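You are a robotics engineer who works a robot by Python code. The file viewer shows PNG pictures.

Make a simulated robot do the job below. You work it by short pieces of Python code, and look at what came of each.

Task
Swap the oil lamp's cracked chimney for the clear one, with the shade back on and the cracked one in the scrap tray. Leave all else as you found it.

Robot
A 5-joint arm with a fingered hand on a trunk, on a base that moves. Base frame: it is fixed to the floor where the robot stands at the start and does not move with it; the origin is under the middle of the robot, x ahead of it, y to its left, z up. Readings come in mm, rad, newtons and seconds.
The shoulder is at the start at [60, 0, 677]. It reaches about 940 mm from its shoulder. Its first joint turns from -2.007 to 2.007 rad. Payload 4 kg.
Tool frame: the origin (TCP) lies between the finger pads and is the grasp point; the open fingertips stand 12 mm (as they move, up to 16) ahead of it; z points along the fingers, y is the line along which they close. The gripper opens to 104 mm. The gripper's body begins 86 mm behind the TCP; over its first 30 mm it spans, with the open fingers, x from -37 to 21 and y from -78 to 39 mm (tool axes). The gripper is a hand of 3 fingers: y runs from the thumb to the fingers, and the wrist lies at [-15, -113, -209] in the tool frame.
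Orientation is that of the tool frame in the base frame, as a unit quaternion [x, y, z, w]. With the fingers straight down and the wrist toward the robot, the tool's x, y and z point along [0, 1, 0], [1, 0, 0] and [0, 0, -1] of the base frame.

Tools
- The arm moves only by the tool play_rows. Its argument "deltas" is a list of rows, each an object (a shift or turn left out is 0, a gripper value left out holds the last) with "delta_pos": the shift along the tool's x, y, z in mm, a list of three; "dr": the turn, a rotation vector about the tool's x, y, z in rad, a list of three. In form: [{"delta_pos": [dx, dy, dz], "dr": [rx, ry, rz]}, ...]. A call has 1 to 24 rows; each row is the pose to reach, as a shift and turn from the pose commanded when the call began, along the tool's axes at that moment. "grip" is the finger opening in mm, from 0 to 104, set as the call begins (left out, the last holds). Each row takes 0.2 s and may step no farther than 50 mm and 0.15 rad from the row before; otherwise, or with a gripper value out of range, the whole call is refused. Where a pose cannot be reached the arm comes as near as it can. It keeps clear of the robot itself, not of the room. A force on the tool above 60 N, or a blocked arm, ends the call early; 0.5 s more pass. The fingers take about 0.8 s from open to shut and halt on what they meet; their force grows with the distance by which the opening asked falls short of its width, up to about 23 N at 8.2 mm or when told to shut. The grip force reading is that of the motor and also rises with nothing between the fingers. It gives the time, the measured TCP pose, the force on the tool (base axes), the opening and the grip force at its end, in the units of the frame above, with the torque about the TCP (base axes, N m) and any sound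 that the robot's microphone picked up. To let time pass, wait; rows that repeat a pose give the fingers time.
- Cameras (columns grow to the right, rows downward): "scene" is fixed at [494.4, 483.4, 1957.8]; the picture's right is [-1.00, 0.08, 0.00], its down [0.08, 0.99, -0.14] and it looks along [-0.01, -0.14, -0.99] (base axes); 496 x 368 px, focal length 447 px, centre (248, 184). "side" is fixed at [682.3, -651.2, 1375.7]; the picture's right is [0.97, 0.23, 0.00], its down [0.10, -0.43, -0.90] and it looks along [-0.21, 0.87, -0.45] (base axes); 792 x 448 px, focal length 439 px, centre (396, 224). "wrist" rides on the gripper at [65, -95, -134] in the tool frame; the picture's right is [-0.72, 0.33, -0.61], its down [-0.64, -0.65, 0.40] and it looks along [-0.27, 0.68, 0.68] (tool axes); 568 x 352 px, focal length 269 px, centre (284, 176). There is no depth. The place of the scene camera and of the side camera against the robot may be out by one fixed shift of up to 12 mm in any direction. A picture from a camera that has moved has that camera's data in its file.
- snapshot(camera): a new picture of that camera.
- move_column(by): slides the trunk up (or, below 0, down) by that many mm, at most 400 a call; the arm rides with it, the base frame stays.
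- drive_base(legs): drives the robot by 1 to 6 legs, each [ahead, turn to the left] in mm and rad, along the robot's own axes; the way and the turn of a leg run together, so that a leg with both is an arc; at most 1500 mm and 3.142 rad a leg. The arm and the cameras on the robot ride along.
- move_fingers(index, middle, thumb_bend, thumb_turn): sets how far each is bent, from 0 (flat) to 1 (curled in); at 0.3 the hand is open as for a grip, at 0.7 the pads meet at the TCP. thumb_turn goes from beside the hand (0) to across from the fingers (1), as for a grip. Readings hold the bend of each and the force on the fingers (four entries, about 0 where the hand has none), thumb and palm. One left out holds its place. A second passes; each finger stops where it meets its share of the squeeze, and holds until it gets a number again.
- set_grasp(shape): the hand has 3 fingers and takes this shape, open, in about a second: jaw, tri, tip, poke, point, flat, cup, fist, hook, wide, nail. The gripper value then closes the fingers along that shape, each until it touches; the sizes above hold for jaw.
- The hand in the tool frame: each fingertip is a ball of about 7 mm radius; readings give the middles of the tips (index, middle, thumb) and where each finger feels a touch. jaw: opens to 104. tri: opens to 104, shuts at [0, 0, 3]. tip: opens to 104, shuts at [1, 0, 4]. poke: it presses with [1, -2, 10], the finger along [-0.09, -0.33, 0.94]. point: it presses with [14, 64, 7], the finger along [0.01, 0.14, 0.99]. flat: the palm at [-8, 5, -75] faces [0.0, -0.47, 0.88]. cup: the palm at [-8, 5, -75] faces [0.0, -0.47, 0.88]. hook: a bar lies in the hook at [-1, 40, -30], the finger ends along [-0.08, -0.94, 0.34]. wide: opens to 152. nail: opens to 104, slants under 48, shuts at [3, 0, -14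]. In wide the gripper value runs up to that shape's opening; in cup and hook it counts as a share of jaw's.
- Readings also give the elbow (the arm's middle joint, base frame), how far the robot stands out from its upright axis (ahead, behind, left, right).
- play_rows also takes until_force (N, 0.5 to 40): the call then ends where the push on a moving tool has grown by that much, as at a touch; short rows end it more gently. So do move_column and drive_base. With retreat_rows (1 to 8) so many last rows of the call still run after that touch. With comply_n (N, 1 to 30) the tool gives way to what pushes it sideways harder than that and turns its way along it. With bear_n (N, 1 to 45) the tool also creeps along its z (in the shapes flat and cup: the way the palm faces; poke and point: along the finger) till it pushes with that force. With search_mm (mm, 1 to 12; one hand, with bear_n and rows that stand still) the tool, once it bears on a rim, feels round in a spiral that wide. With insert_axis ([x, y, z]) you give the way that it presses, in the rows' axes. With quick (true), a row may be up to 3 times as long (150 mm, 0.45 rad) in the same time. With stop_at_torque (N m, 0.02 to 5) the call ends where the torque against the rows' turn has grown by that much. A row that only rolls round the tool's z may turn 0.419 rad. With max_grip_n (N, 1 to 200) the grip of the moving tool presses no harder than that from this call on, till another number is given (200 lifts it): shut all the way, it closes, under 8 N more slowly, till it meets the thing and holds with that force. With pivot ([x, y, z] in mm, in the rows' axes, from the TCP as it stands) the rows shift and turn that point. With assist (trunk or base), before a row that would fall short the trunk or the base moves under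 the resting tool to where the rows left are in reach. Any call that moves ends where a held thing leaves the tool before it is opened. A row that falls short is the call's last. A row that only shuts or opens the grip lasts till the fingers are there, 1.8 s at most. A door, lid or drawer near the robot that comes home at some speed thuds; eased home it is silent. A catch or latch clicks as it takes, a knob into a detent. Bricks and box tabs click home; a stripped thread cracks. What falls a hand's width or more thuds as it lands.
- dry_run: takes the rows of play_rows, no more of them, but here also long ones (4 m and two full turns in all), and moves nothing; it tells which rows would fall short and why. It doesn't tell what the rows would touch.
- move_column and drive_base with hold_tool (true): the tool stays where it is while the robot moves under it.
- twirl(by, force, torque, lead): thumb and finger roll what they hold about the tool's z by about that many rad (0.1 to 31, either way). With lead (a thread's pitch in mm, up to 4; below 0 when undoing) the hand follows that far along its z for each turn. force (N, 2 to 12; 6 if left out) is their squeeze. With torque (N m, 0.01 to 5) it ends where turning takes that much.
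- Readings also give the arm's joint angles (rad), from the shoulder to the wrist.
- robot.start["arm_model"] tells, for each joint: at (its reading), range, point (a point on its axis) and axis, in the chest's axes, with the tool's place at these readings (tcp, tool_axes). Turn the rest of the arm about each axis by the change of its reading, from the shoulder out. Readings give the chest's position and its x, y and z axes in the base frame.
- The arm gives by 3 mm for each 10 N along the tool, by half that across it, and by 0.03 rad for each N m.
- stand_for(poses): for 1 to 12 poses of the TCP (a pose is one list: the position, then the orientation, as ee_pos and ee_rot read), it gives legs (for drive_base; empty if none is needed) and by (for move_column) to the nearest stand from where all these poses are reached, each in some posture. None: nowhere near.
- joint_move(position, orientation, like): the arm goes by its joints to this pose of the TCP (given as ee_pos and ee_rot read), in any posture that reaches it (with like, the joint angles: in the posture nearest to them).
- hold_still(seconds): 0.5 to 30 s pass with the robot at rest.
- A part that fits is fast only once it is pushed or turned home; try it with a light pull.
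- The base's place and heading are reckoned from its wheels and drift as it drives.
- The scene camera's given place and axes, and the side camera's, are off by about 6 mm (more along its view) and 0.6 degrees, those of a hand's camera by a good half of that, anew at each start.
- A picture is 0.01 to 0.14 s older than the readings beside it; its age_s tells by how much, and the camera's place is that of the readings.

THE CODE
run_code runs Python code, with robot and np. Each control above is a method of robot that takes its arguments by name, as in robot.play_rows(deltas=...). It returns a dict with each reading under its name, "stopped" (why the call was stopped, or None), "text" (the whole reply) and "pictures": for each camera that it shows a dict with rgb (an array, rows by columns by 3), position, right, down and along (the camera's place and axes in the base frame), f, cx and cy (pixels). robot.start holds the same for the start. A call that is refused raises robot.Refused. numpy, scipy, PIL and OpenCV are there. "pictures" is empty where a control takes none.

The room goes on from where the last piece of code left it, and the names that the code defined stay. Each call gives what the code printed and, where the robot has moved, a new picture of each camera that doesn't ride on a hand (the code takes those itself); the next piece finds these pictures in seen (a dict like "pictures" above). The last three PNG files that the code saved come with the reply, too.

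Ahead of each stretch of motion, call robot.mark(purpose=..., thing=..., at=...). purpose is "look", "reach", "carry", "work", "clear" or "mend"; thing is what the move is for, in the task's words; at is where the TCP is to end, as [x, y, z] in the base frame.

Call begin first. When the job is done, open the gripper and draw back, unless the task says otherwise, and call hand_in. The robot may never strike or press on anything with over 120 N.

Request:
begin()

```text
The code runs in /workdir/runs/start0.
clock: 0.0
ee_pos: [135.8, 273.1, 1205.0]
ee_rot: [0.177, 0.952, 0.247, 0.019]
contact_force: [-0.1, -0.3, 0.5]
moment: [0.01, 0.04, 0.03]
width: 103.5
grasp_force: 0.0
shape: jaw
bend: [0.3, 0.3, 0.3, 0.97]
finger forces: [0.1, 0.0, 0.0, 0.0, 0.0, 0.0]
fingertips: [[5.6, 58.0, 2.6], [-11.2, 58.9, 4.5], [0.3, -59.0, 1.5]]
joint angles: [-1.237, -0.311, 0.0, 0.853, 0.0, 1.454, 0.054]
elbow: [39.5, -63.7, 1009.5]
trunk travel left (down, up): [-190.0, 800.0]
robot x, y, heading: [-0.1, 1.5, -0.001]
stands out: [286.0, 286.0, 336.0, 326.0]
chest position: [1.4, 1.1, 675.4]
chest axes: [[1.0, 0.0, 0.0], [0.0, 1.0, -0.0001], [0.0, 0.0001, 1.0]]
at 0 s; pictures: scene, side
```

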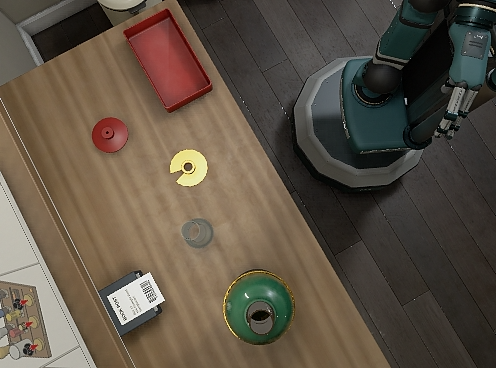

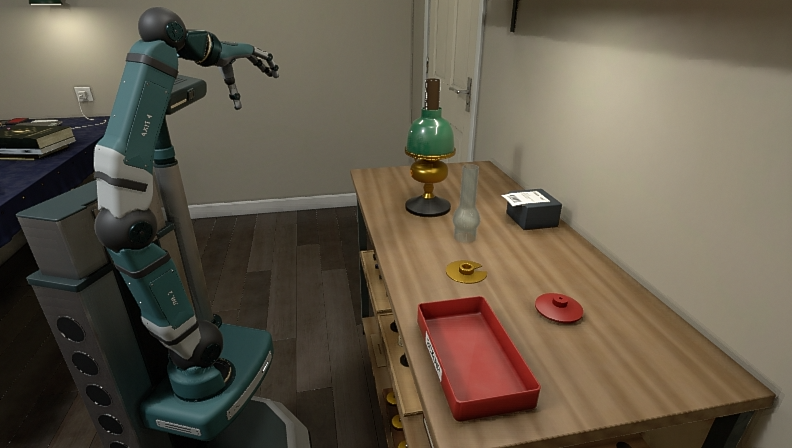

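```python
from PIL import Image
import json
S=robot.start
print(S.keys())
print(S['text'])
print(S['arm_model'])
for k,p in S['pictures'].items():
    print(k,{a:b for a,b in p.items() if a!='rgb'})
def save(im,name,box=None,s=4):
    I=Image.fromarray(np.asarray(im).astype(np.uint8))
    if box: I=I.crop(box)
    I=I.resize((int(I.width*s),int(I.height*s)),Image.LANCZOS); I.save(name)
save(S['pictures']['side']['rgb'],'a.png',(380,60,600,300),5)
save(S['pictures']['scene']['rgb'],'b.png',(70,100,330,368),4)
w=robot.snapshot(camera='wrist')
print(w.keys())
save(w['pictures']['wrist']['rgb'],'c.png',None,2)
```

```text
dict_keys(['stopped', 'text', 'clock', 'ee_pos', 'ee_rot', 'contact_force', 'moment', 'width', 'grasp_force', 'shape', 'bend', 'finger forces', 'fingertips', 'joint angles', 'elbow', 'trunk travel left (down, up)', 'robot x, y, heading', 'stands out', 'chest position', 'chest axes', 'pictures', 'arm_model'])
clock: 0.0
ee_pos: [135.8, 273.1, 1205.0]
ee_rot: [0.177, 0.952, 0.247, 0.019]
contact_force: [-0.1, -0.3, 0.5]
moment: [0.01, 0.04, 0.03]
width: 103.5
grasp_force: 0.0
shape: jaw
bend: [0.3, 0.3, 0.3, 0.97]
finger forces: [0.1, 0.0, 0.0, 0.0, 0.0, 0.0]
fingertips: [[5.6, 58.0, 2.6], [-11.2, 58.9, 4.5], [0.3, -59.0, 1.5]]
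joint angles: [-1.237, -0.311, 0.0, 0.853, 0.0, 1.454, 0.054]
elbow: [39.5, -63.7, 1009.5]
trunk travel left (down, up): [-190.0, 800.0]
robot x, y, heading: [-0.1, 1.5, -0.001]
stands out: [286.0, 286.0, 336.0, 326.0]
chest position: [1.4, 1.1, 675.4]
chest axes: [[1.0, 0.0, 0.0], [0.0, 1.0, -0.0001], [0.0, 0.0001, 1.0]]
{'at': [-1.23796, -0.30997, 0.0, 0.85382, 0.0, 1.45351, 0.0548], 'range': [[-1.95477, 1.95477], [-0.31416, 2.70526], [0.0, 0.0], [0.03491, 2.56563], [0.0, 0.0], [-2.00713, 2.00713], [-3.00197, 3.00197]], 'point': [[60.0, 0.0, -99.9], [60.0, -0.1, 0.1], [49.9, -29.4, 97.0], [37.8, -64.3, 334.7], [46.6, -39.0, 451.1], [87.3, 78.9, 657.5], [108.2, 139.1, 628.5]], 'axis': [[0.0, 0.0001, -1.0], [-0.9451, 0.3267, 0.0], [0.0, 0.0, 0.0], [-0.9451, 0.3267, 0.0], [0.0, 0.0, 0.0], [-0.9451, 0.3267, 0.0], [0.2974, 0.8605, -0.4137]], 'slides': [False, False, False, False, False, False, False], 'tcp': [136.6, 273.5, 528.8], 'tool_axes': [[-0.9363, 0.3476, 0.0499], [0.3282, 0.8153, 0.477], [0.1251, 0.463, -0.8775]]}
scene {'position': array([ 494.4,  483.4, 1957.8]), 'right': array([-0.997 ,  0.0769,  0.    ]), 'down': array([ 0.0761,  0.9867, -0.1434]), 'along': array([-0.011 , -0.1429, -0.9897]), 'f': 446.6, 'cx': 248.0, 'cy': 184.0, 'age_s': 0.117}
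wrist {'position': array([  28.2,  156.8, 1281.3]), 'right': array([ 0.7038, -0.2675,  0.6581]), 'down': array([ 0.4366, -0.5679, -0.6977]), 'along': array([ 0.5604,  0.7784, -0.2829]), 'f': 269.2, 'cx': 284.0, 'cy': 176.0, 'age_s': 0.107}
side {'position': array([ 682.3, -651.2, 1375.7]), 'right': array([0.9725, 0.233 , 0.    ]), 'down': array([ 0.1038, -0.4333, -0.8952]), 'along': array([-0.2086,  0.8706, -0.4456]), 'f': 439.0, 'cx': 396.0, 'cy': 224.0, 'age_s': 0.122}
dict_keys(['stopped', 'text', 'taken', 'pictures'])
at 0 s; pictures: a.png, b.png, c.png
```

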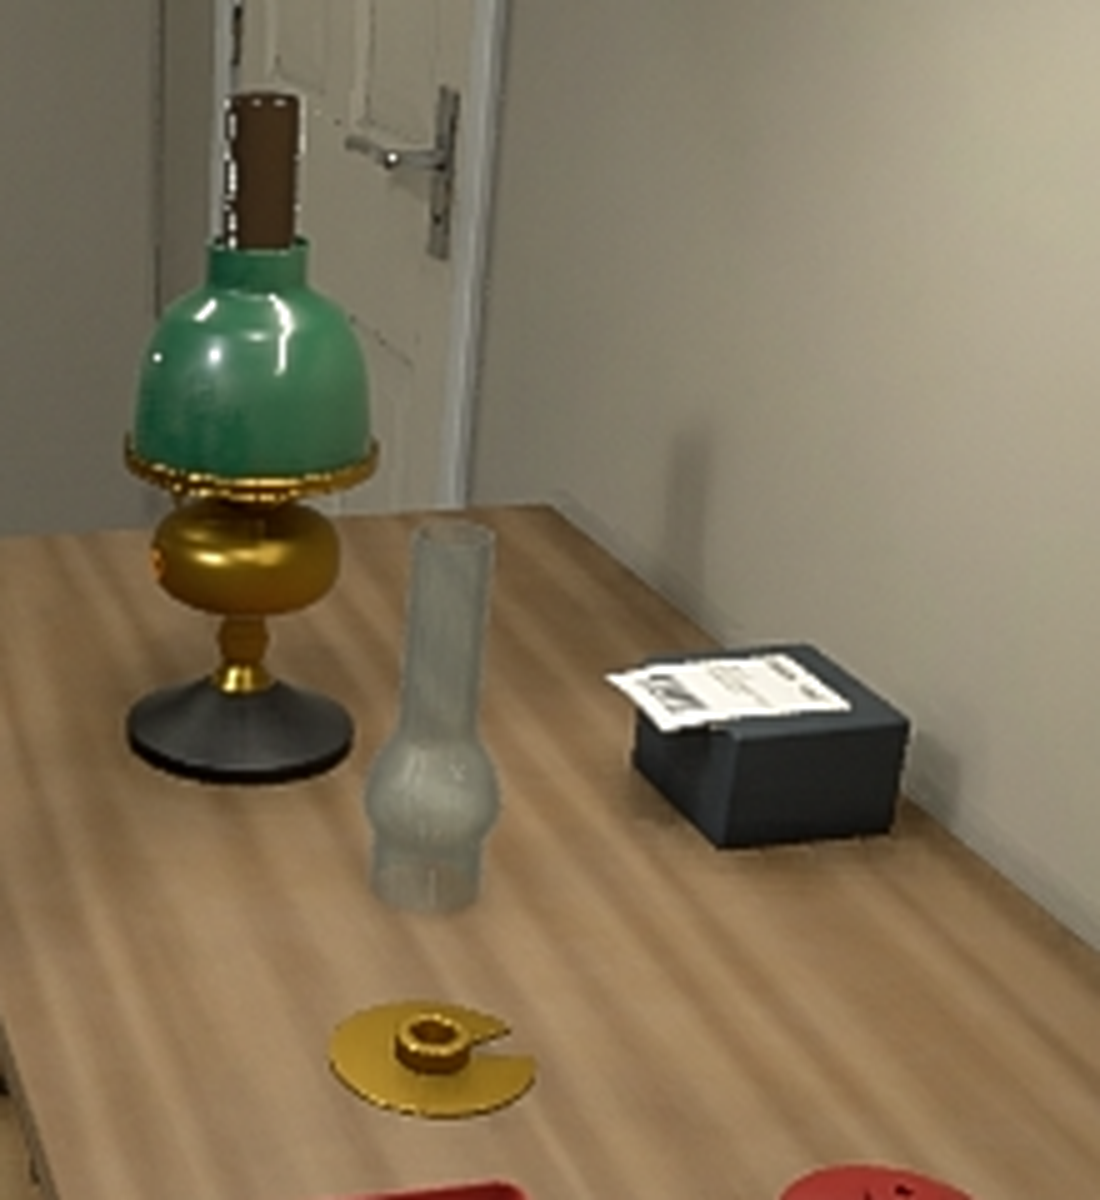

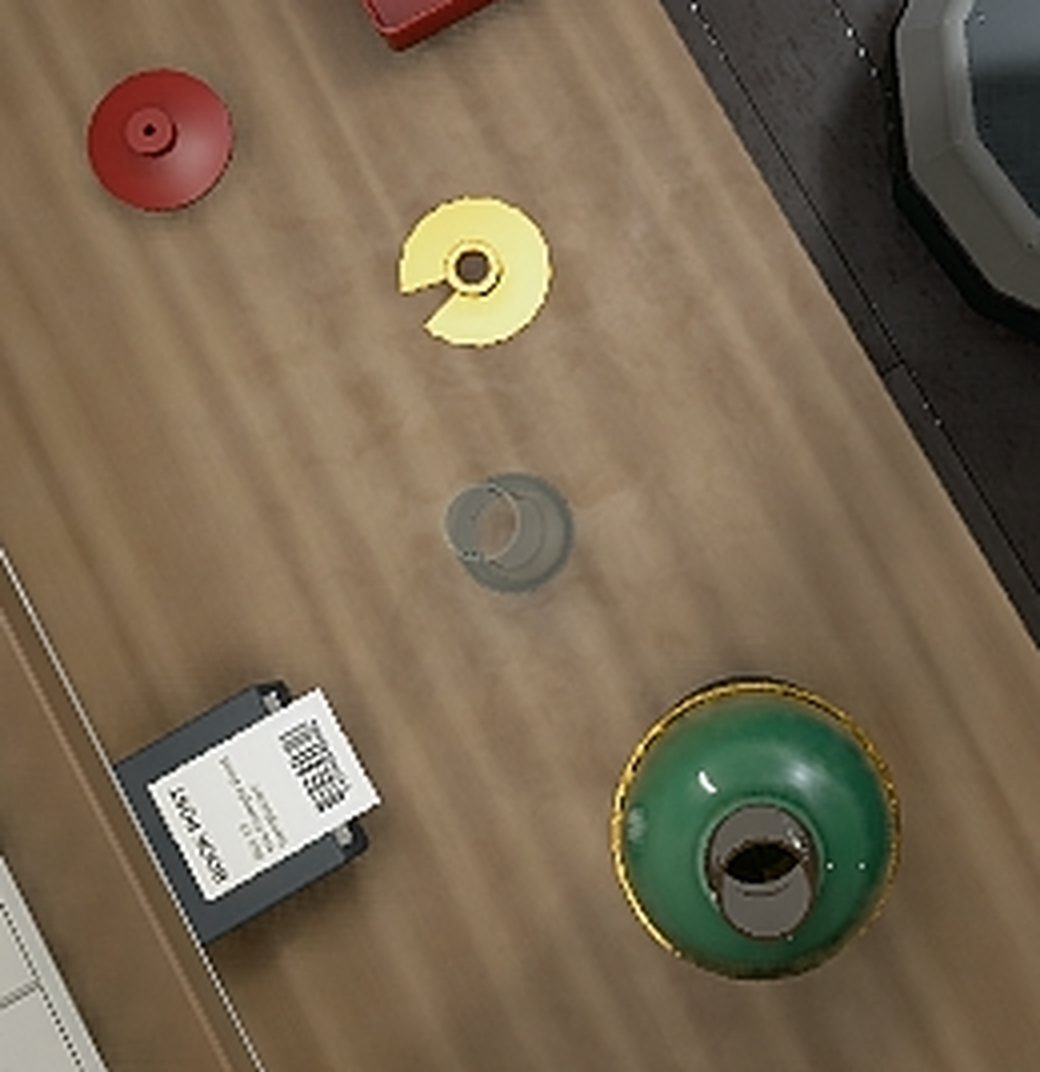

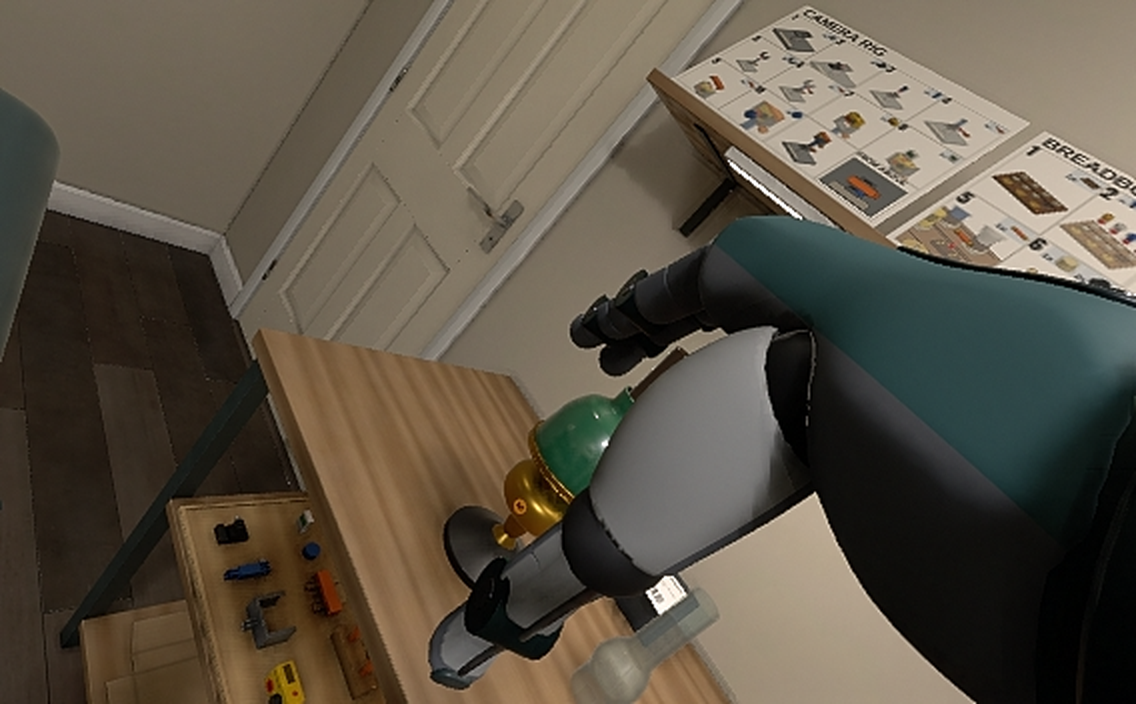

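```python
def avg(cam,n=6):
    ps=[robot.snapshot(camera=cam)['pictures'][cam] for i in range(n)]
    p=dict(ps[0]); p['rgb']=np.mean([q['rgb'].astype(float) for q in ps],0); return p
sc=avg('scene'); sd=avg('side'); w0=avg('wrist')
from PIL import ImageDraw
def zoom(p,name,box,s,step=10,gain=1.0):
    a=np.clip(np.asarray(p['rgb'],float)*gain,0,255).astype(np.uint8)
    I=Image.fromarray(a).crop(box); I=I.resize((int(I.width*s),int(I.height*s)),Image.BICUBIC)
    d=ImageDraw.Draw(I)
    for u in range((box[0]//step+1)*step,box[2],step):
        x=(u-box[0])*s; d.line([(x,0),(x,8)],fill=(255,255,0)); d.text((x+2,8),str(u),fill=(255,255,0))
    for v in range((box[1]//step+1)*step,box[3],step):
        y=(v-box[1])*s; d.line([(0,y),(8,y)],fill=(255,255,0)); d.text((10,y-4),str(v),fill=(255,255,0))
    I.save(name); return I
zoom(sd,'a.png',(395,70,495,250),7,gain=1.3)
zoom(sc,'b.png',(170,205,310,355),8,gain=1.2)
zoom(sd,'c.png',(400,240,620,440),5,gain=1.3)
```

```text
at 0 s; pictures: a.png, b.png, c.png
```

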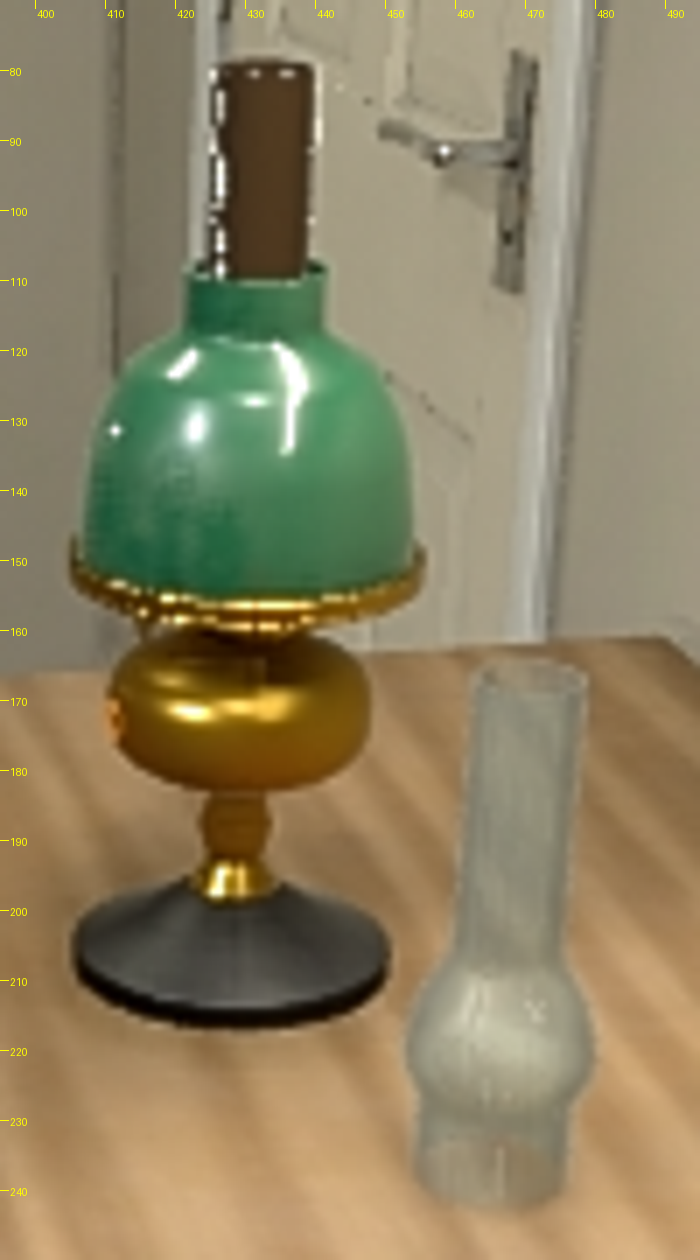

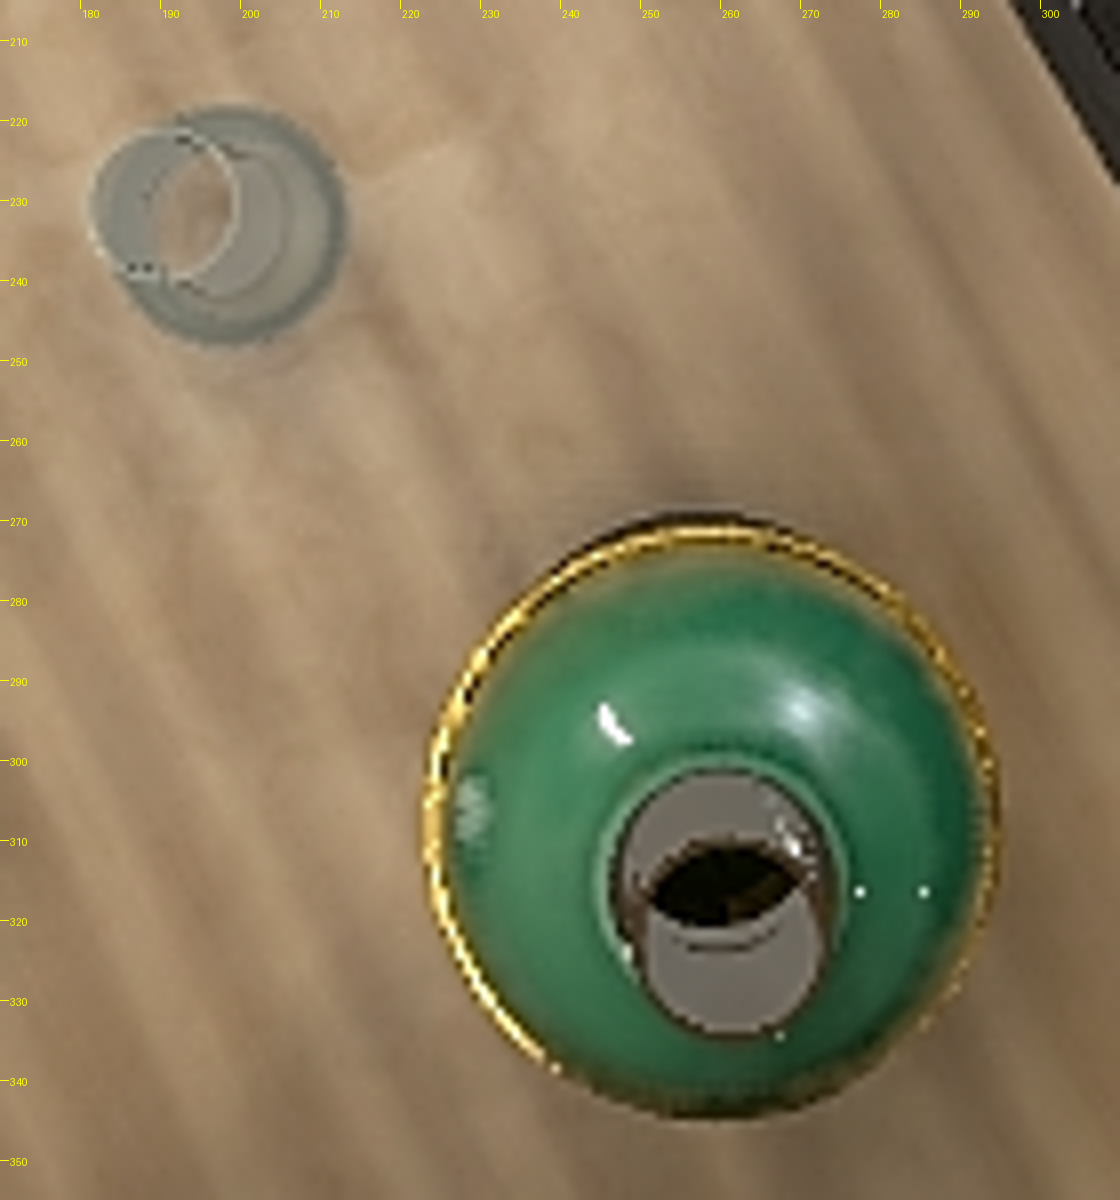

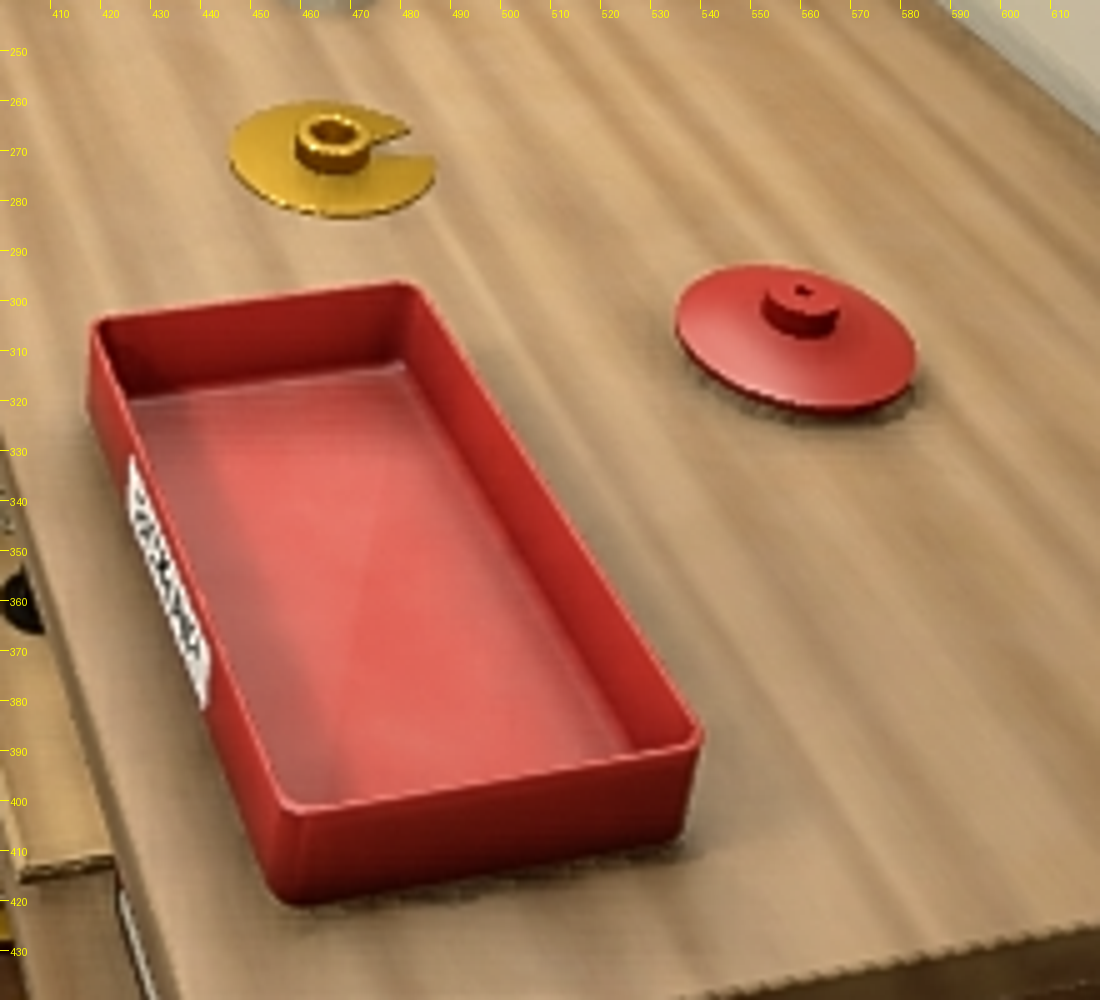

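```python
np.set_printoptions(precision=3,suppress=True,linewidth=150)
def ray(p,u,v):
    d=np.array(p['along'])+np.array(p['right'])*(u-p['cx'])/p['f']+np.array(p['down'])*(v-p['cy'])/p['f']
    return np.array(p['position'],float),d/np.linalg.norm(d)
def proj(p,X):
    X=np.asarray(X,float)-np.array(p['position']); z=X@np.array(p['along'])
    return np.stack([p['cx']+p['f']*(X@np.array(p['right']))/z,p['cy']+p['f']*(X@np.array(p['down']))/z],-1)
def tri(*obs):
    A=np.zeros((3,3));b=np.zeros(3);rs=[]
    for p,u,v in obs:
        o,d=ray(p,u,v);M=np.eye(3)-np.outer(d,d);A+=M;b+=M@o;rs.append((o,M))
    X=np.linalg.solve(A,b); return X,[round(float(np.linalg.norm(M@(X-o))),1) for o,M in rs]
def onz(p,u,v,z):
    o,d=ray(p,u,v);return o+d*(z-o[2])/d[2]
pairs={
'oldtop':((261.3,322.2),(432.6,79.5)),
'necktop':((260.3,314.6),(431.5,108.5)),
'ring':((258.7,307.5),(430.3,150.5)),
'newtop':((190.5,230.6),(470.6,166.6)),
'newbulge':((198.2,232.9),(466.4,219.5)),
'goldtop':((187.9,166.8),(466.5,266.3)),
'goldnotch1':((170.2,173.3),(487.2,271.5)),
'goldnotch2':((176.3,182.2),(482,266)),
'redtop':((107.3,132.6),(560.4,298)),
'tray1':((168.5,110.5),(481.5,296.5)),
'tray2':((212.5,86),(418.5,304)),
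'tray3':((167.5,9),(457,402.5)),
'tray4':((122.8,32),(540.5,387.5)),
'label1':((165,300.3),(501.6,195.7)),
'label2':((150,272),(513.7,206)),
}
for k,(a,b) in pairs.items(): print(k,*tri((sc,*a),(sd,*b)))
zoom(sc,'a.png',(0,0,496,368),2.6,step=20,gain=1.2)
zoom(sd,'b.png',(330,0,792,448),2.6,step=20,gain=1.3)
zoom(w0,'c.png',(200,160,380,352),6,gain=1.4)
```

```text
oldtop [ 483.579  605.699 1191.924] [1.9, 1.9]
necktop [ 483.261  604.788 1112.668] [2.2, 2.2]
ring [483.578 607.891 988.269] [2.2, 2.2]
newtop [ 615.724  436.402 1005.725] [2.6, 2.6]
newbulge [615.85  436.019 855.282] [2.5, 2.5]
goldtop [635.814 261.496 815.037] [1.8, 1.8]
goldnotch1 [685.198 272.433 800.788] [2.1, 2.1]
goldnotch2 [671.063 297.089 799.362] [2.4, 2.4]
redtop [838.202 157.813 829.584] [2.5, 2.5]
tray1 [676.726 113.678 837.44 ] [3.8, 3.8]
tray2 [556.793  56.985 838.974] [2.2, 2.2]
tray3 [ 661.278 -168.467  837.917] [0.3, 0.3]
tray4 [ 784.11  -111.087  839.948] [1.4, 1.4]
label1 [703.231 589.226 870.934] [3.4, 3.4]
label2 [736.916 520.631 870.715] [4.5, 4.5]
at 0 s; pictures: a.png, b.png, c.png
```

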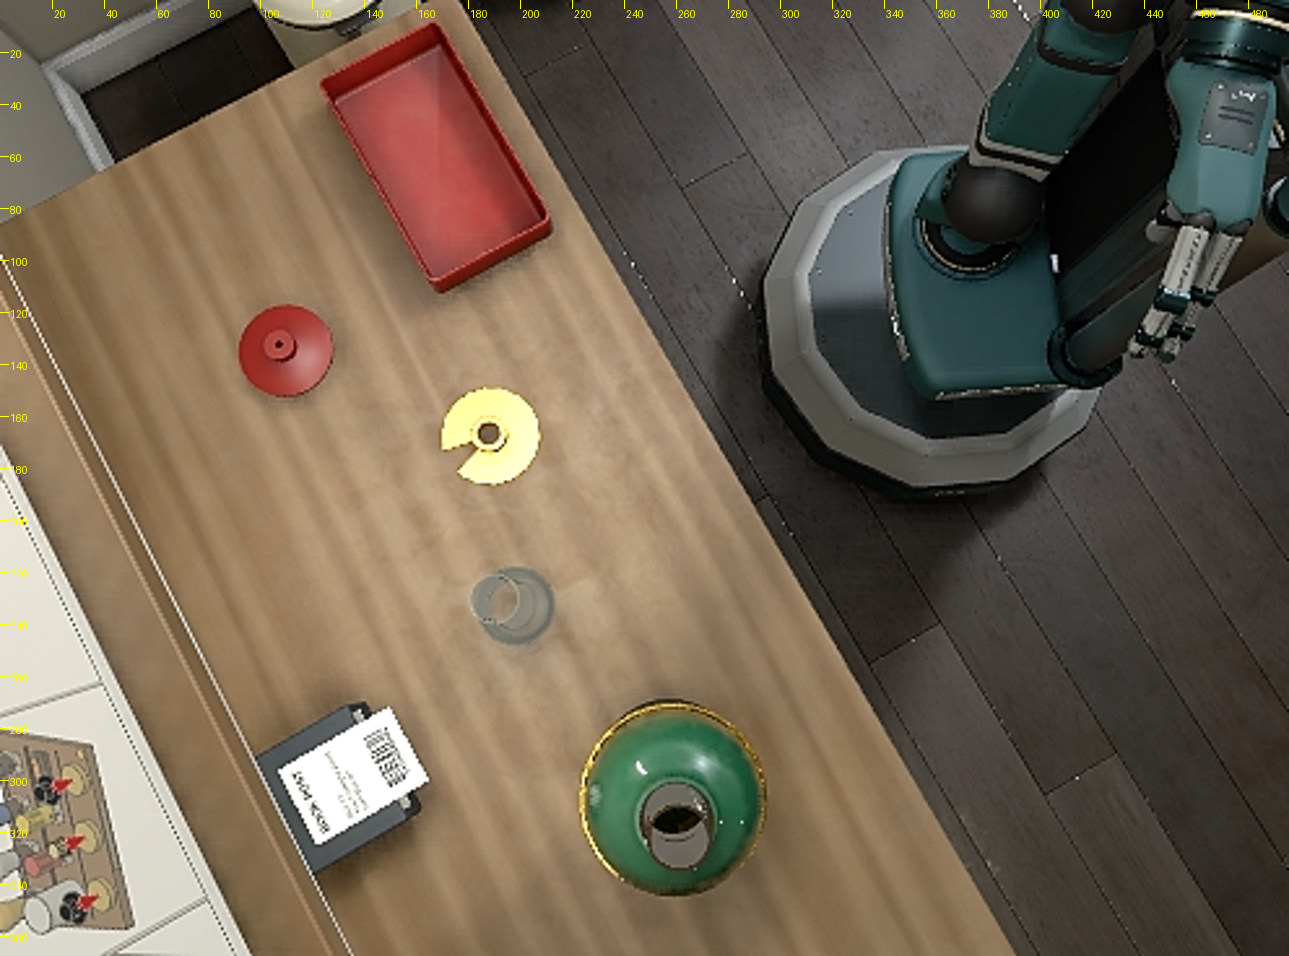

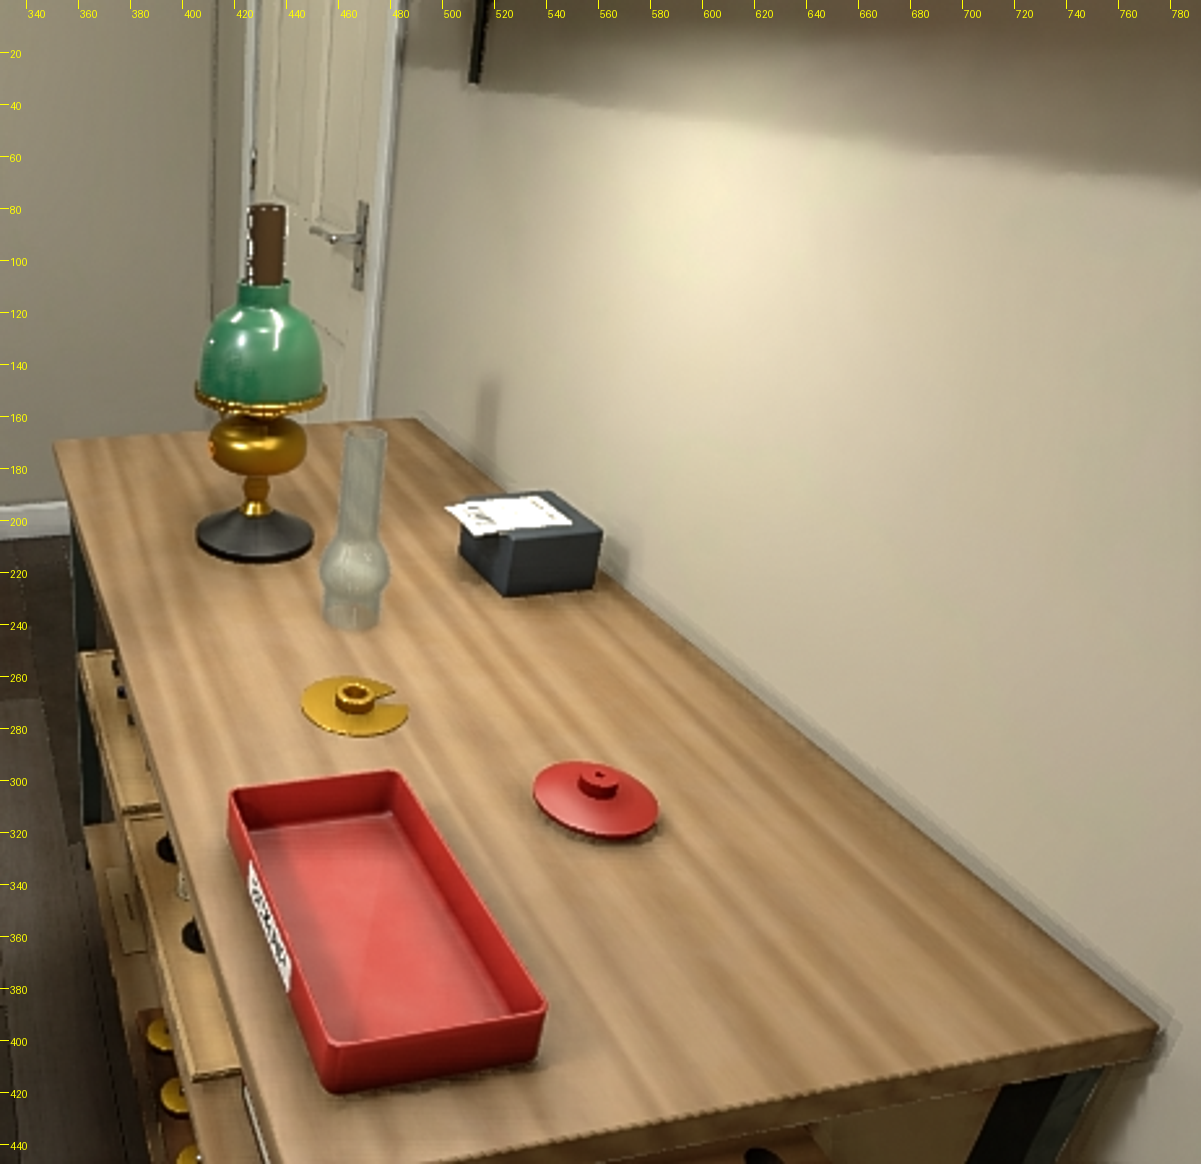

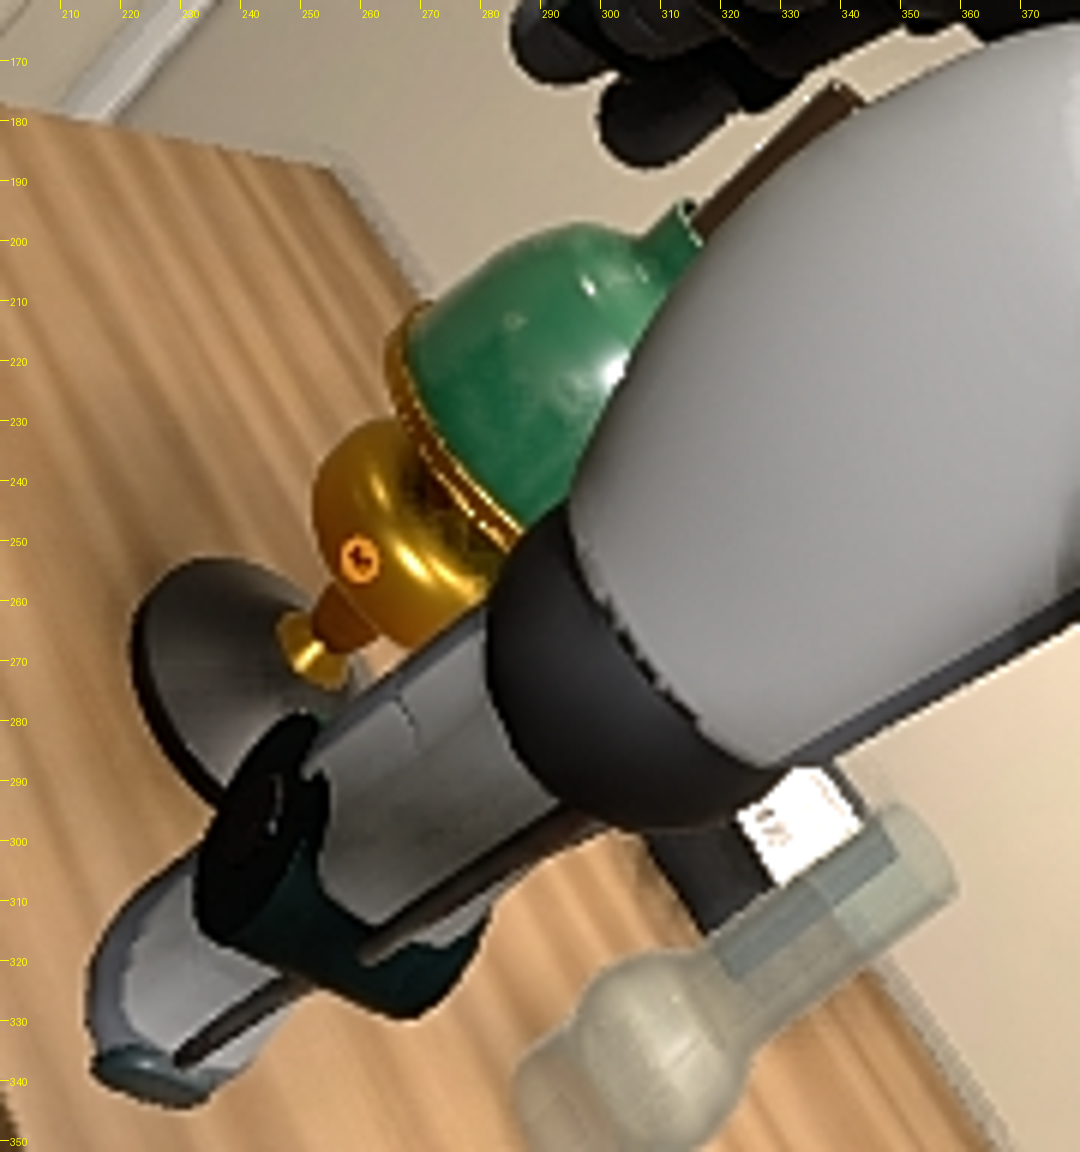

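```python
from scipy.spatial.transform import Rotation as Rot, Slerp
from scipy.optimize import least_squares
print({k:S[k] for k in ['ee_pos','ee_rot','joint angles','chest position']})
ZT=797.
e1=onz(sc,176,0,ZT);e2=onz(sc,391,368,ZT);print('edge',e1,e2, onz(sd,350,169.5,ZT),onz(sd,490,161,ZT),onz(sd,775,395,ZT))
# shelf corner: wrist ray against plane of scene's shelf edge
o,d=ray(w0,324,40); o1,d1=ray(sc,0,105);_,d2=ray(sc,129,368);n=np.cross(d1,d2);t=(o1-o)@n/(d@n);print('shelf corner',o+t*d)
LAMP=np.array([483.5,606.])
def prof(p,c,u,v):
    o,d=ray(p,u,v); t=((c-o[:2])@d[:2])/(d[:2]@d[:2]); X=o+t*d; return round(np.linalg.norm(X[:2]-c),1),round(X[2],1)
for nm,pts in {'neck':[(421.4,108.5),(441.7,108.5),(421.2,117),(441.3,117)],'dome':[(416,120),(446,120),(410,128),(451.5,128),(407,145),(454,145)],'ring':[(404.8,149),(455.8,149)],'tube':[(425.3,80),(440,80)]}.items():
    print(nm,[prof(sd,LAMP,*q) for q in pts])
NEW=np.array([615.8,436.2])
print([prof(sd,NEW,*q) for q in [(462.3,167),(478.8,167),(460,206),(475.3,206),(453,219),(480,219),(454.3,230),(476.5,230),(454,237.5),(476,237.5)]])
AM=S['arm_model'];JI=[0,1,3,5,6]
q0=np.array(AM['at'])[JI];PT=np.array(AM['point'])[JI];AX=np.array(AM['axis'])[JI];AX=AX/np.linalg.norm(AX,axis=1)[:,None]
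RNG=np.array(AM['range'])[JI]
T0=np.array(AM['tcp']);R0=Rot.from_matrix(np.array(AM['tool_axes']).T).as_matrix()
print(Rot.from_quat(S['ee_rot']).as_matrix(),R0)
CH=np.array(S['chest position'],float)
def fk(q,ch=None,full=False):
    ch=CH if ch is None else ch
    R=np.eye(3);t=np.zeros(3);pts=[]
    for i in range(5):
        pts.append(R@PT[i]+t+ch)
        Ri=Rot.from_rotvec(AX[i]*(q[i]-q0[i])).as_matrix()
        t=R@(PT[i]-Ri@PT[i])+t;R=R@Ri
    if full: return R@T0+t+ch,R@R0,np.array(pts)
    return R@T0+t+ch,R@R0
def ik(P,up=(1,0,0),qi=None,ch=None):
    up=np.array(up,float);up/=np.linalg.norm(up)
    if qi is None: qi=np.array([-np.arctan2(P[1],P[0]-60),0.4,1.3,-0.2,1.5])
    def f(q):
        p,R=fk(q,ch);return np.r_[p-P,300*(R@up-[0,0,1])]
    r=least_squares(f,np.clip(qi,RNG[:,0]+1e-4,RNG[:,1]-1e-4),bounds=(RNG[:,0],RNG[:,1]));return r.x,np.linalg.norm(r.fun)
print(fk(q0))
q,e=ik(np.r_[LAMP,1103]);print(q,e,*fk(q,full=True),sep='\n')
```

```text
{'ee_pos': [135.8, 273.1, 1205.0], 'ee_rot': [0.177, 0.952, 0.247, 0.019], 'joint angles': [-1.237, -0.311, 0.0, 0.853, 0.0, 1.454, 0.054], 'chest position': [1.4, 1.1, 675.4]}
edge [ 642.062 -217.381  797.   ] [163.594 802.432 797.   ] [122.765 905.966 797.   ] [ 654.451 1141.975  797.   ] [1171.471    6.677  797.   ]
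shelf corner [ 425.091 1072.705 1430.77 ]
neck [(np.float64(27.0), np.float64(1112.1)), (np.float64(30.7), np.float64(1113.1)), (np.float64(27.0), np.float64(1087.9)), (np.float64(30.7), np.float64(1089.0))]
dome [(np.float64(41.8), np.float64(1079.2)), (np.float64(44.5), np.float64(1080.8)), (np.float64(58.8), np.float64(1055.9)), (np.float64(61.5), np.float64(1058.3)), (np.float64(67.0), np.float64(1005.1)), (np.float64(71.6), np.float64(1008.4))]
ring [(np.float64(73.4), np.float64(992.9)), (np.float64(77.6), np.float64(996.6))]
tube [(np.float64(18.2), np.float64(1190.4)), (np.float64(22.4), np.float64(1190.9))]
[(np.float64(18.4), np.float64(1003.9)), (np.float64(23.2), np.float64(1006.5)), (np.float64(17.2), np.float64(894.2)), (np.float64(23.0), np.float64(897.4)), (np.float64(33.6), np.float64(854.5)), (np.float64(38.5), np.float64(860.7)), (np.float64(28.1), np.float64(821.1)), (np.float64(31.9), np.float64(826.5)), (np.float64(27.6), np.float64(797.6)), (np.float64(32.4), np.float64(803.4))]
[[-0.937  0.328  0.124]
 [ 0.347  0.815  0.464]
 [ 0.051  0.477 -0.877]] [[-0.936  0.328  0.125]
 [ 0.348  0.815  0.463]
 [ 0.05   0.477 -0.877]]
(array([ 138. ,  274.6, 1204.2]), array([[-0.936,  0.328,  0.125],
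       [ 0.348,  0.815,  0.463],
       [ 0.05 ,  0.477, -0.877]]))
[-0.914  0.388  0.967  0.216  1.571]
2.2426476041357314e-13
[ 483.5  606.  1103. ]
[[-0.     1.     0.011]
 [ 0.    -0.011  1.   ]
 [ 1.     0.    -0.   ]]
[[  61.4      1.1    575.5  ]
 [  61.371    1.005  675.5  ]
 [ 160.988  130.176  975.438]
 [ 367.642  398.143 1087.884]
 [ 410.465  453.533 1087.847]]
at 0 s; pictures: none, as the robot has not moved
```

```python
TH=np.radians(40);UP=np.array([np.cos(TH),0,-np.sin(TH)])
state=dict(S)
def upd(r,show=True):
    global state
    state=r
    if show: print({k:r.get(k) for k in ['stopped','clock','ee_pos','ee_rot','contact_force','moment','width','grasp_force','finger forces','fingertips','chest position']}); 
    if show:
        known=('clock','ee_pos','ee_rot','contact_force','moment','width','grasp_force','shape','bend','finger','joint','elbow','trunk','robot x','stands','chest')
        print([l for l in r['text'].split('\n') if not l.startswith(known)])
    return r
def cur():
    return np.array(state['ee_pos'],float),Rot.from_quat(state['ee_rot']).as_matrix()
def curq(): return np.array(state['joint angles'])[JI]
def chest(): return np.array(state['chest position'],float)
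def torows(poses,ref=None):
    p0,r0=cur() if ref is None else ref
    return [{'delta_pos':(r0.T@(p-p0)).round(2).tolist(),'dr':Rot.from_matrix(r0.T@R).as_rotvec().round(4).tolist()} for p,R in poses]
def steps(rows):
    P=np.array([[0,0,0]]+[r['delta_pos'] for r in rows]);Q=Rot.from_rotvec([[0,0,0]]+[r['dr'] for r in rows])
    return np.linalg.norm(np.diff(P,axis=0),axis=1).max().round(1),(Q[:-1].inv()*Q[1:]).magnitude().max().round(3)
def ease(n):
    t=np.arange(1,n+1)/n; return 0.5-0.5*np.cos(np.pi*t)
def pose_at(P,up=None,ch=None,qi=None):
    q,e=ik(np.array(P,float),UP if up is None else up,qi=qi,ch=chest() if ch is None else ch)
    if e>0.5: print('IK miss',P,e)
    return np.array(P,float),fk(q,chest() if ch is None else ch)[1],q
SPOT=np.array([322.,765.]);TRAY=np.array([670.,-27.])
for nm,P,dz in [('neck',[*LAMP,1108],200),('spot',[*SPOT,920],430),('spot_hi',[*SPOT,1338],430),('old',[*LAMP,1160],430),('tray',[*TRAY,975],430),('new',[*NEW,975],430)]:
    ch=CH+[0,0,dz];q,e=ik(np.array(P,float),UP,ch=ch);p,R,pts=fk(q,ch,True)
    print(nm,q,round(e,2),'elbow',pts[2],'wrist',pts[3],'y',R[:,1],'z',R[:,2])
p,R,q=pose_at([*LAMP,1108],ch=CH+[0,0,200])
PRE=p-R[:,2]*105
print(PRE,pose_at(PRE,ch=CH+[0,0,200]))
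print(robot.dry_run(deltas=torows([pose_at(PRE,ch=CH+[0,0,200])[:2]]))['text'])
```

```text
neck [-0.91   0.467  1.014  0.629  1.103] 0.0 elbow [ 175.667  147.951 1161.708] wrist [ 390.438  424.076 1230.882] y [ 0.993  0.116 -0.   ] z [-0.089  0.761 -0.643]
spot [-1.195  1.041  1.237 -0.168  1.103] 0.0 elbow [ 175.88   290.911 1244.844] wrist [ 283.826  564.252 1042.882] y [0.921 0.39  0.   ] z [-0.299  0.705 -0.643]
spot_hi [-1.195  0.931  0.215  0.957  1.104] 3.39 elbow [ 169.657  275.037 1277.997] wrist [ 282.731  561.242 1458.156] y [0.921 0.39  0.004] z [-0.298  0.71  -0.639]
old [-0.91   0.497  1.472  0.141  1.103] 0.0 elbow [ 180.866  154.634 1386.019] wrist [ 390.437  424.076 1282.882] y [0.993 0.116 0.   ] z [-0.089  0.761 -0.643]
tray [ 0.109  0.502  2.11  -0.502  1.103] 0.0 elbow [ 256.157  -20.243 1385.059] wrist [ 466.298  -43.197 1097.882] y [ 0.62  -0.785 -0.   ] z [ 0.601  0.475 -0.643]
new [-0.611  0.689  1.747 -0.326  1.103] 0.0 elbow [ 261.735  141.415 1343.627] wrist [ 473.343  289.697 1097.882] y [ 0.983 -0.181  0.   ] z [ 0.139  0.753 -0.643]
[ 492.827  526.108 1175.493] (array([ 492.827,  526.108, 1175.493]), array([[-0.021,  0.999, -0.025],
       [ 0.642,  0.033,  0.766],
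       [ 0.766,  0.   , -0.643]]), array([-0.827,  0.309,  1.05 ,  0.751,  1.103]))
would fall short: row 1 (row 1: joint 2 at its end (1 is at the shoulder); short by 428.0 mm and 1.257 rad; the last pose is in reach with the trunk moved by 200.0 mm; with assist the robot looks for a place from which the rows are in reach)
fingertips at the last pose, as now bent (base frame): [[552.0, 534.0, 1178.0], [553.0, 524.0, 1165.0], [435.0, 526.0, 1174.0]]
at 0 s; pictures: scene, side
```

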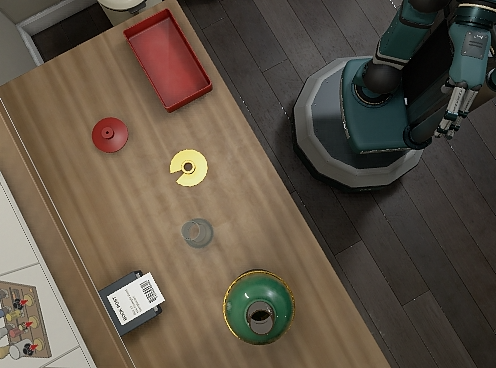

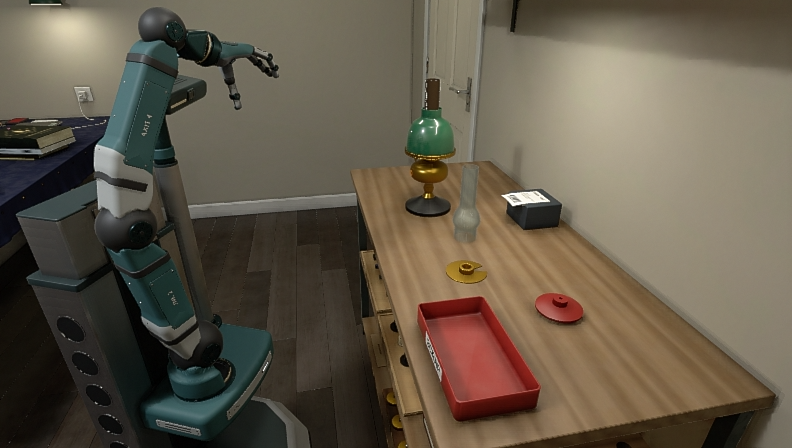

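```python
def jpath(qg,n,Pg=None):
    qa=curq();ch=chest();p0,r0=cur();pm,Rm=fk(qa,ch);dp=p0-pm;dR=Rot.from_matrix(r0@Rm.T).as_rotvec()
    out=[]
    for s in ease(n):
        p,R=fk(qa+(qg-qa)*s,ch);out.append((p+dp*(1-s),Rot.from_rotvec(dR*(1-s)).as_matrix()@R))
    return out
robot.mark(purpose='reach',thing='shade',at=PRE.tolist())
upd(robot.move_column(by=220))
_,_,qg=pose_at(PRE)
poses=jpath(qg,15);rows=torows(poses);print(steps(rows));print(np.array([p for p,R in poses]))
t=robot.dry_run(deltas=rows)['text'];print(t)
if 'would fall short' not in t:
    upd(robot.play_rows(deltas=rows))
    w1=avg('wrist');zoom(w1,'a.png',(0,0,568,352),2.4,step=20,gain=1.2)
```

```text
{'stopped': None, 'clock': 3.2, 'ee_pos': [136.4, 273.5, 1424.8], 'ee_rot': [0.177, 0.952, 0.247, 0.02], 'contact_force': [-0.7, -0.2, 0.3], 'moment': [0.06, 0.03, -0.02], 'width': 103.5, 'grasp_force': 0.0, 'finger forces': [0.1, 0.0, 0.1, 0.0, 0.0, 0.1], 'fingertips': [[5.6, 58.0, 2.6], [-11.2, 58.9, 4.5], [0.3, -59.0, 1.5]], 'chest position': [-0.7, 0.1, 895.3]}
[]
(np.float64(55.0), np.float64(0.136))
[[ 138.991  278.213 1423.693]
 [ 146.901  291.982 1420.187]
 [ 160.473  313.711 1413.779]
 [ 180.068  341.619 1403.797]
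 [ 205.811  373.363 1389.62 ]
 [ 237.327  406.267 1370.913]
 [ 273.575  437.668 1347.824]
 [ 312.834  465.299 1321.101]
 [ 352.875  487.637 1292.079]
 [ 391.256  504.093 1262.564]
 [ 425.665  514.993 1234.614]
 [ 454.179  521.35  1210.3  ]
 [ 475.397  524.516 1191.47 ]
 [ 488.435  525.793 1179.565]
 [ 492.827  526.108 1175.493]]
every row is in reach
fingertips at the last pose, as now bent (base frame): [[551.0, 534.0, 1178.0], [552.0, 524.0, 1164.0], [434.0, 526.0, 1174.0]]
Traceback (most recent call last):
  File "code6", line 14, in <module>
    upd(robot.play_rows(deltas=rows))
        ~~~~~~~~~~~~~~~^^^^^^^^^^^^^
Refused: row 7 steps farther than a row can; nothing moved
at 3 s; pictures: scene, side
```

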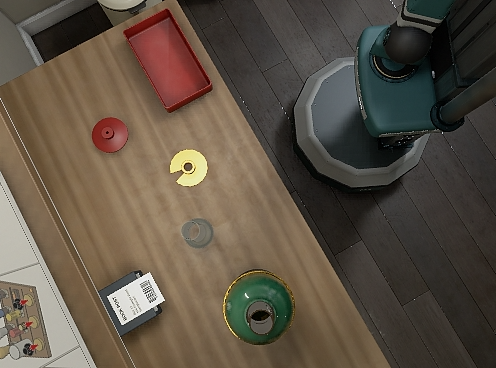

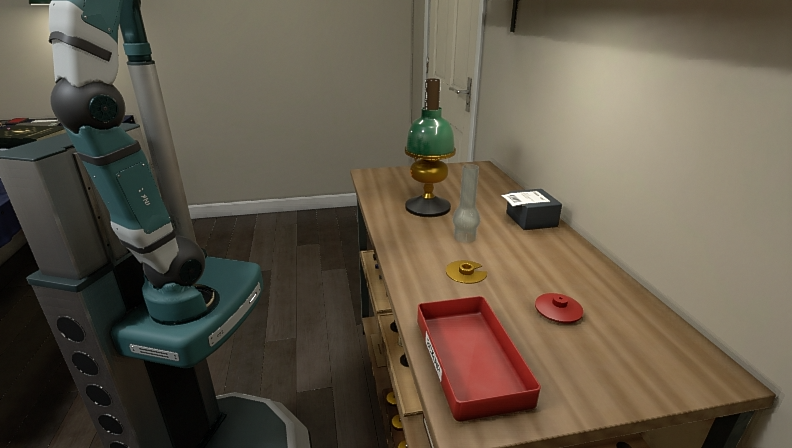

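```python
def chest(): return np.array([0,0,state['chest position'][2]],float)
_,_,qg=pose_at(PRE)
poses=jpath(qg,18);rows=torows(poses);print(steps(rows))
upd(robot.play_rows(deltas=rows))
print(curq(),qg,fk(curq(),chest()))
w1=avg('wrist');zoom(w1,'a.png',(0,0,568,352),2.4,step=20,gain=1.2)
```

```text
(np.float64(45.8), np.float64(0.113))
{'stopped': None, 'clock': 7.2, 'ee_pos': [492.2, 527.4, 1174.8], 'ee_rot': [0.63, 0.652, 0.295, -0.303], 'contact_force': [0.4, -0.4, -0.2], 'moment': [0.03, 0.0, 0.0], 'width': 103.9, 'grasp_force': 0.1, 'finger forces': [0.0, 0.0, 0.0, 0.1, 0.0, 0.0], 'fingertips': [[5.6, 58.0, 2.6], [-11.2, 58.9, 4.5], [0.3, -59.0, 1.5]], 'chest position': [-0.5, 0.4, 895.3]}
[]
[-0.827  0.293  1.136  0.679  1.103] [-0.826  0.294  1.129  0.687  1.103] (array([ 492.619,  526.624, 1174.117]), array([[-0.023,  0.999, -0.025],
       [ 0.641,  0.034,  0.766],
       [ 0.767,  0.001, -0.642]]))
at 7 s; pictures: scene, side, a.png
```

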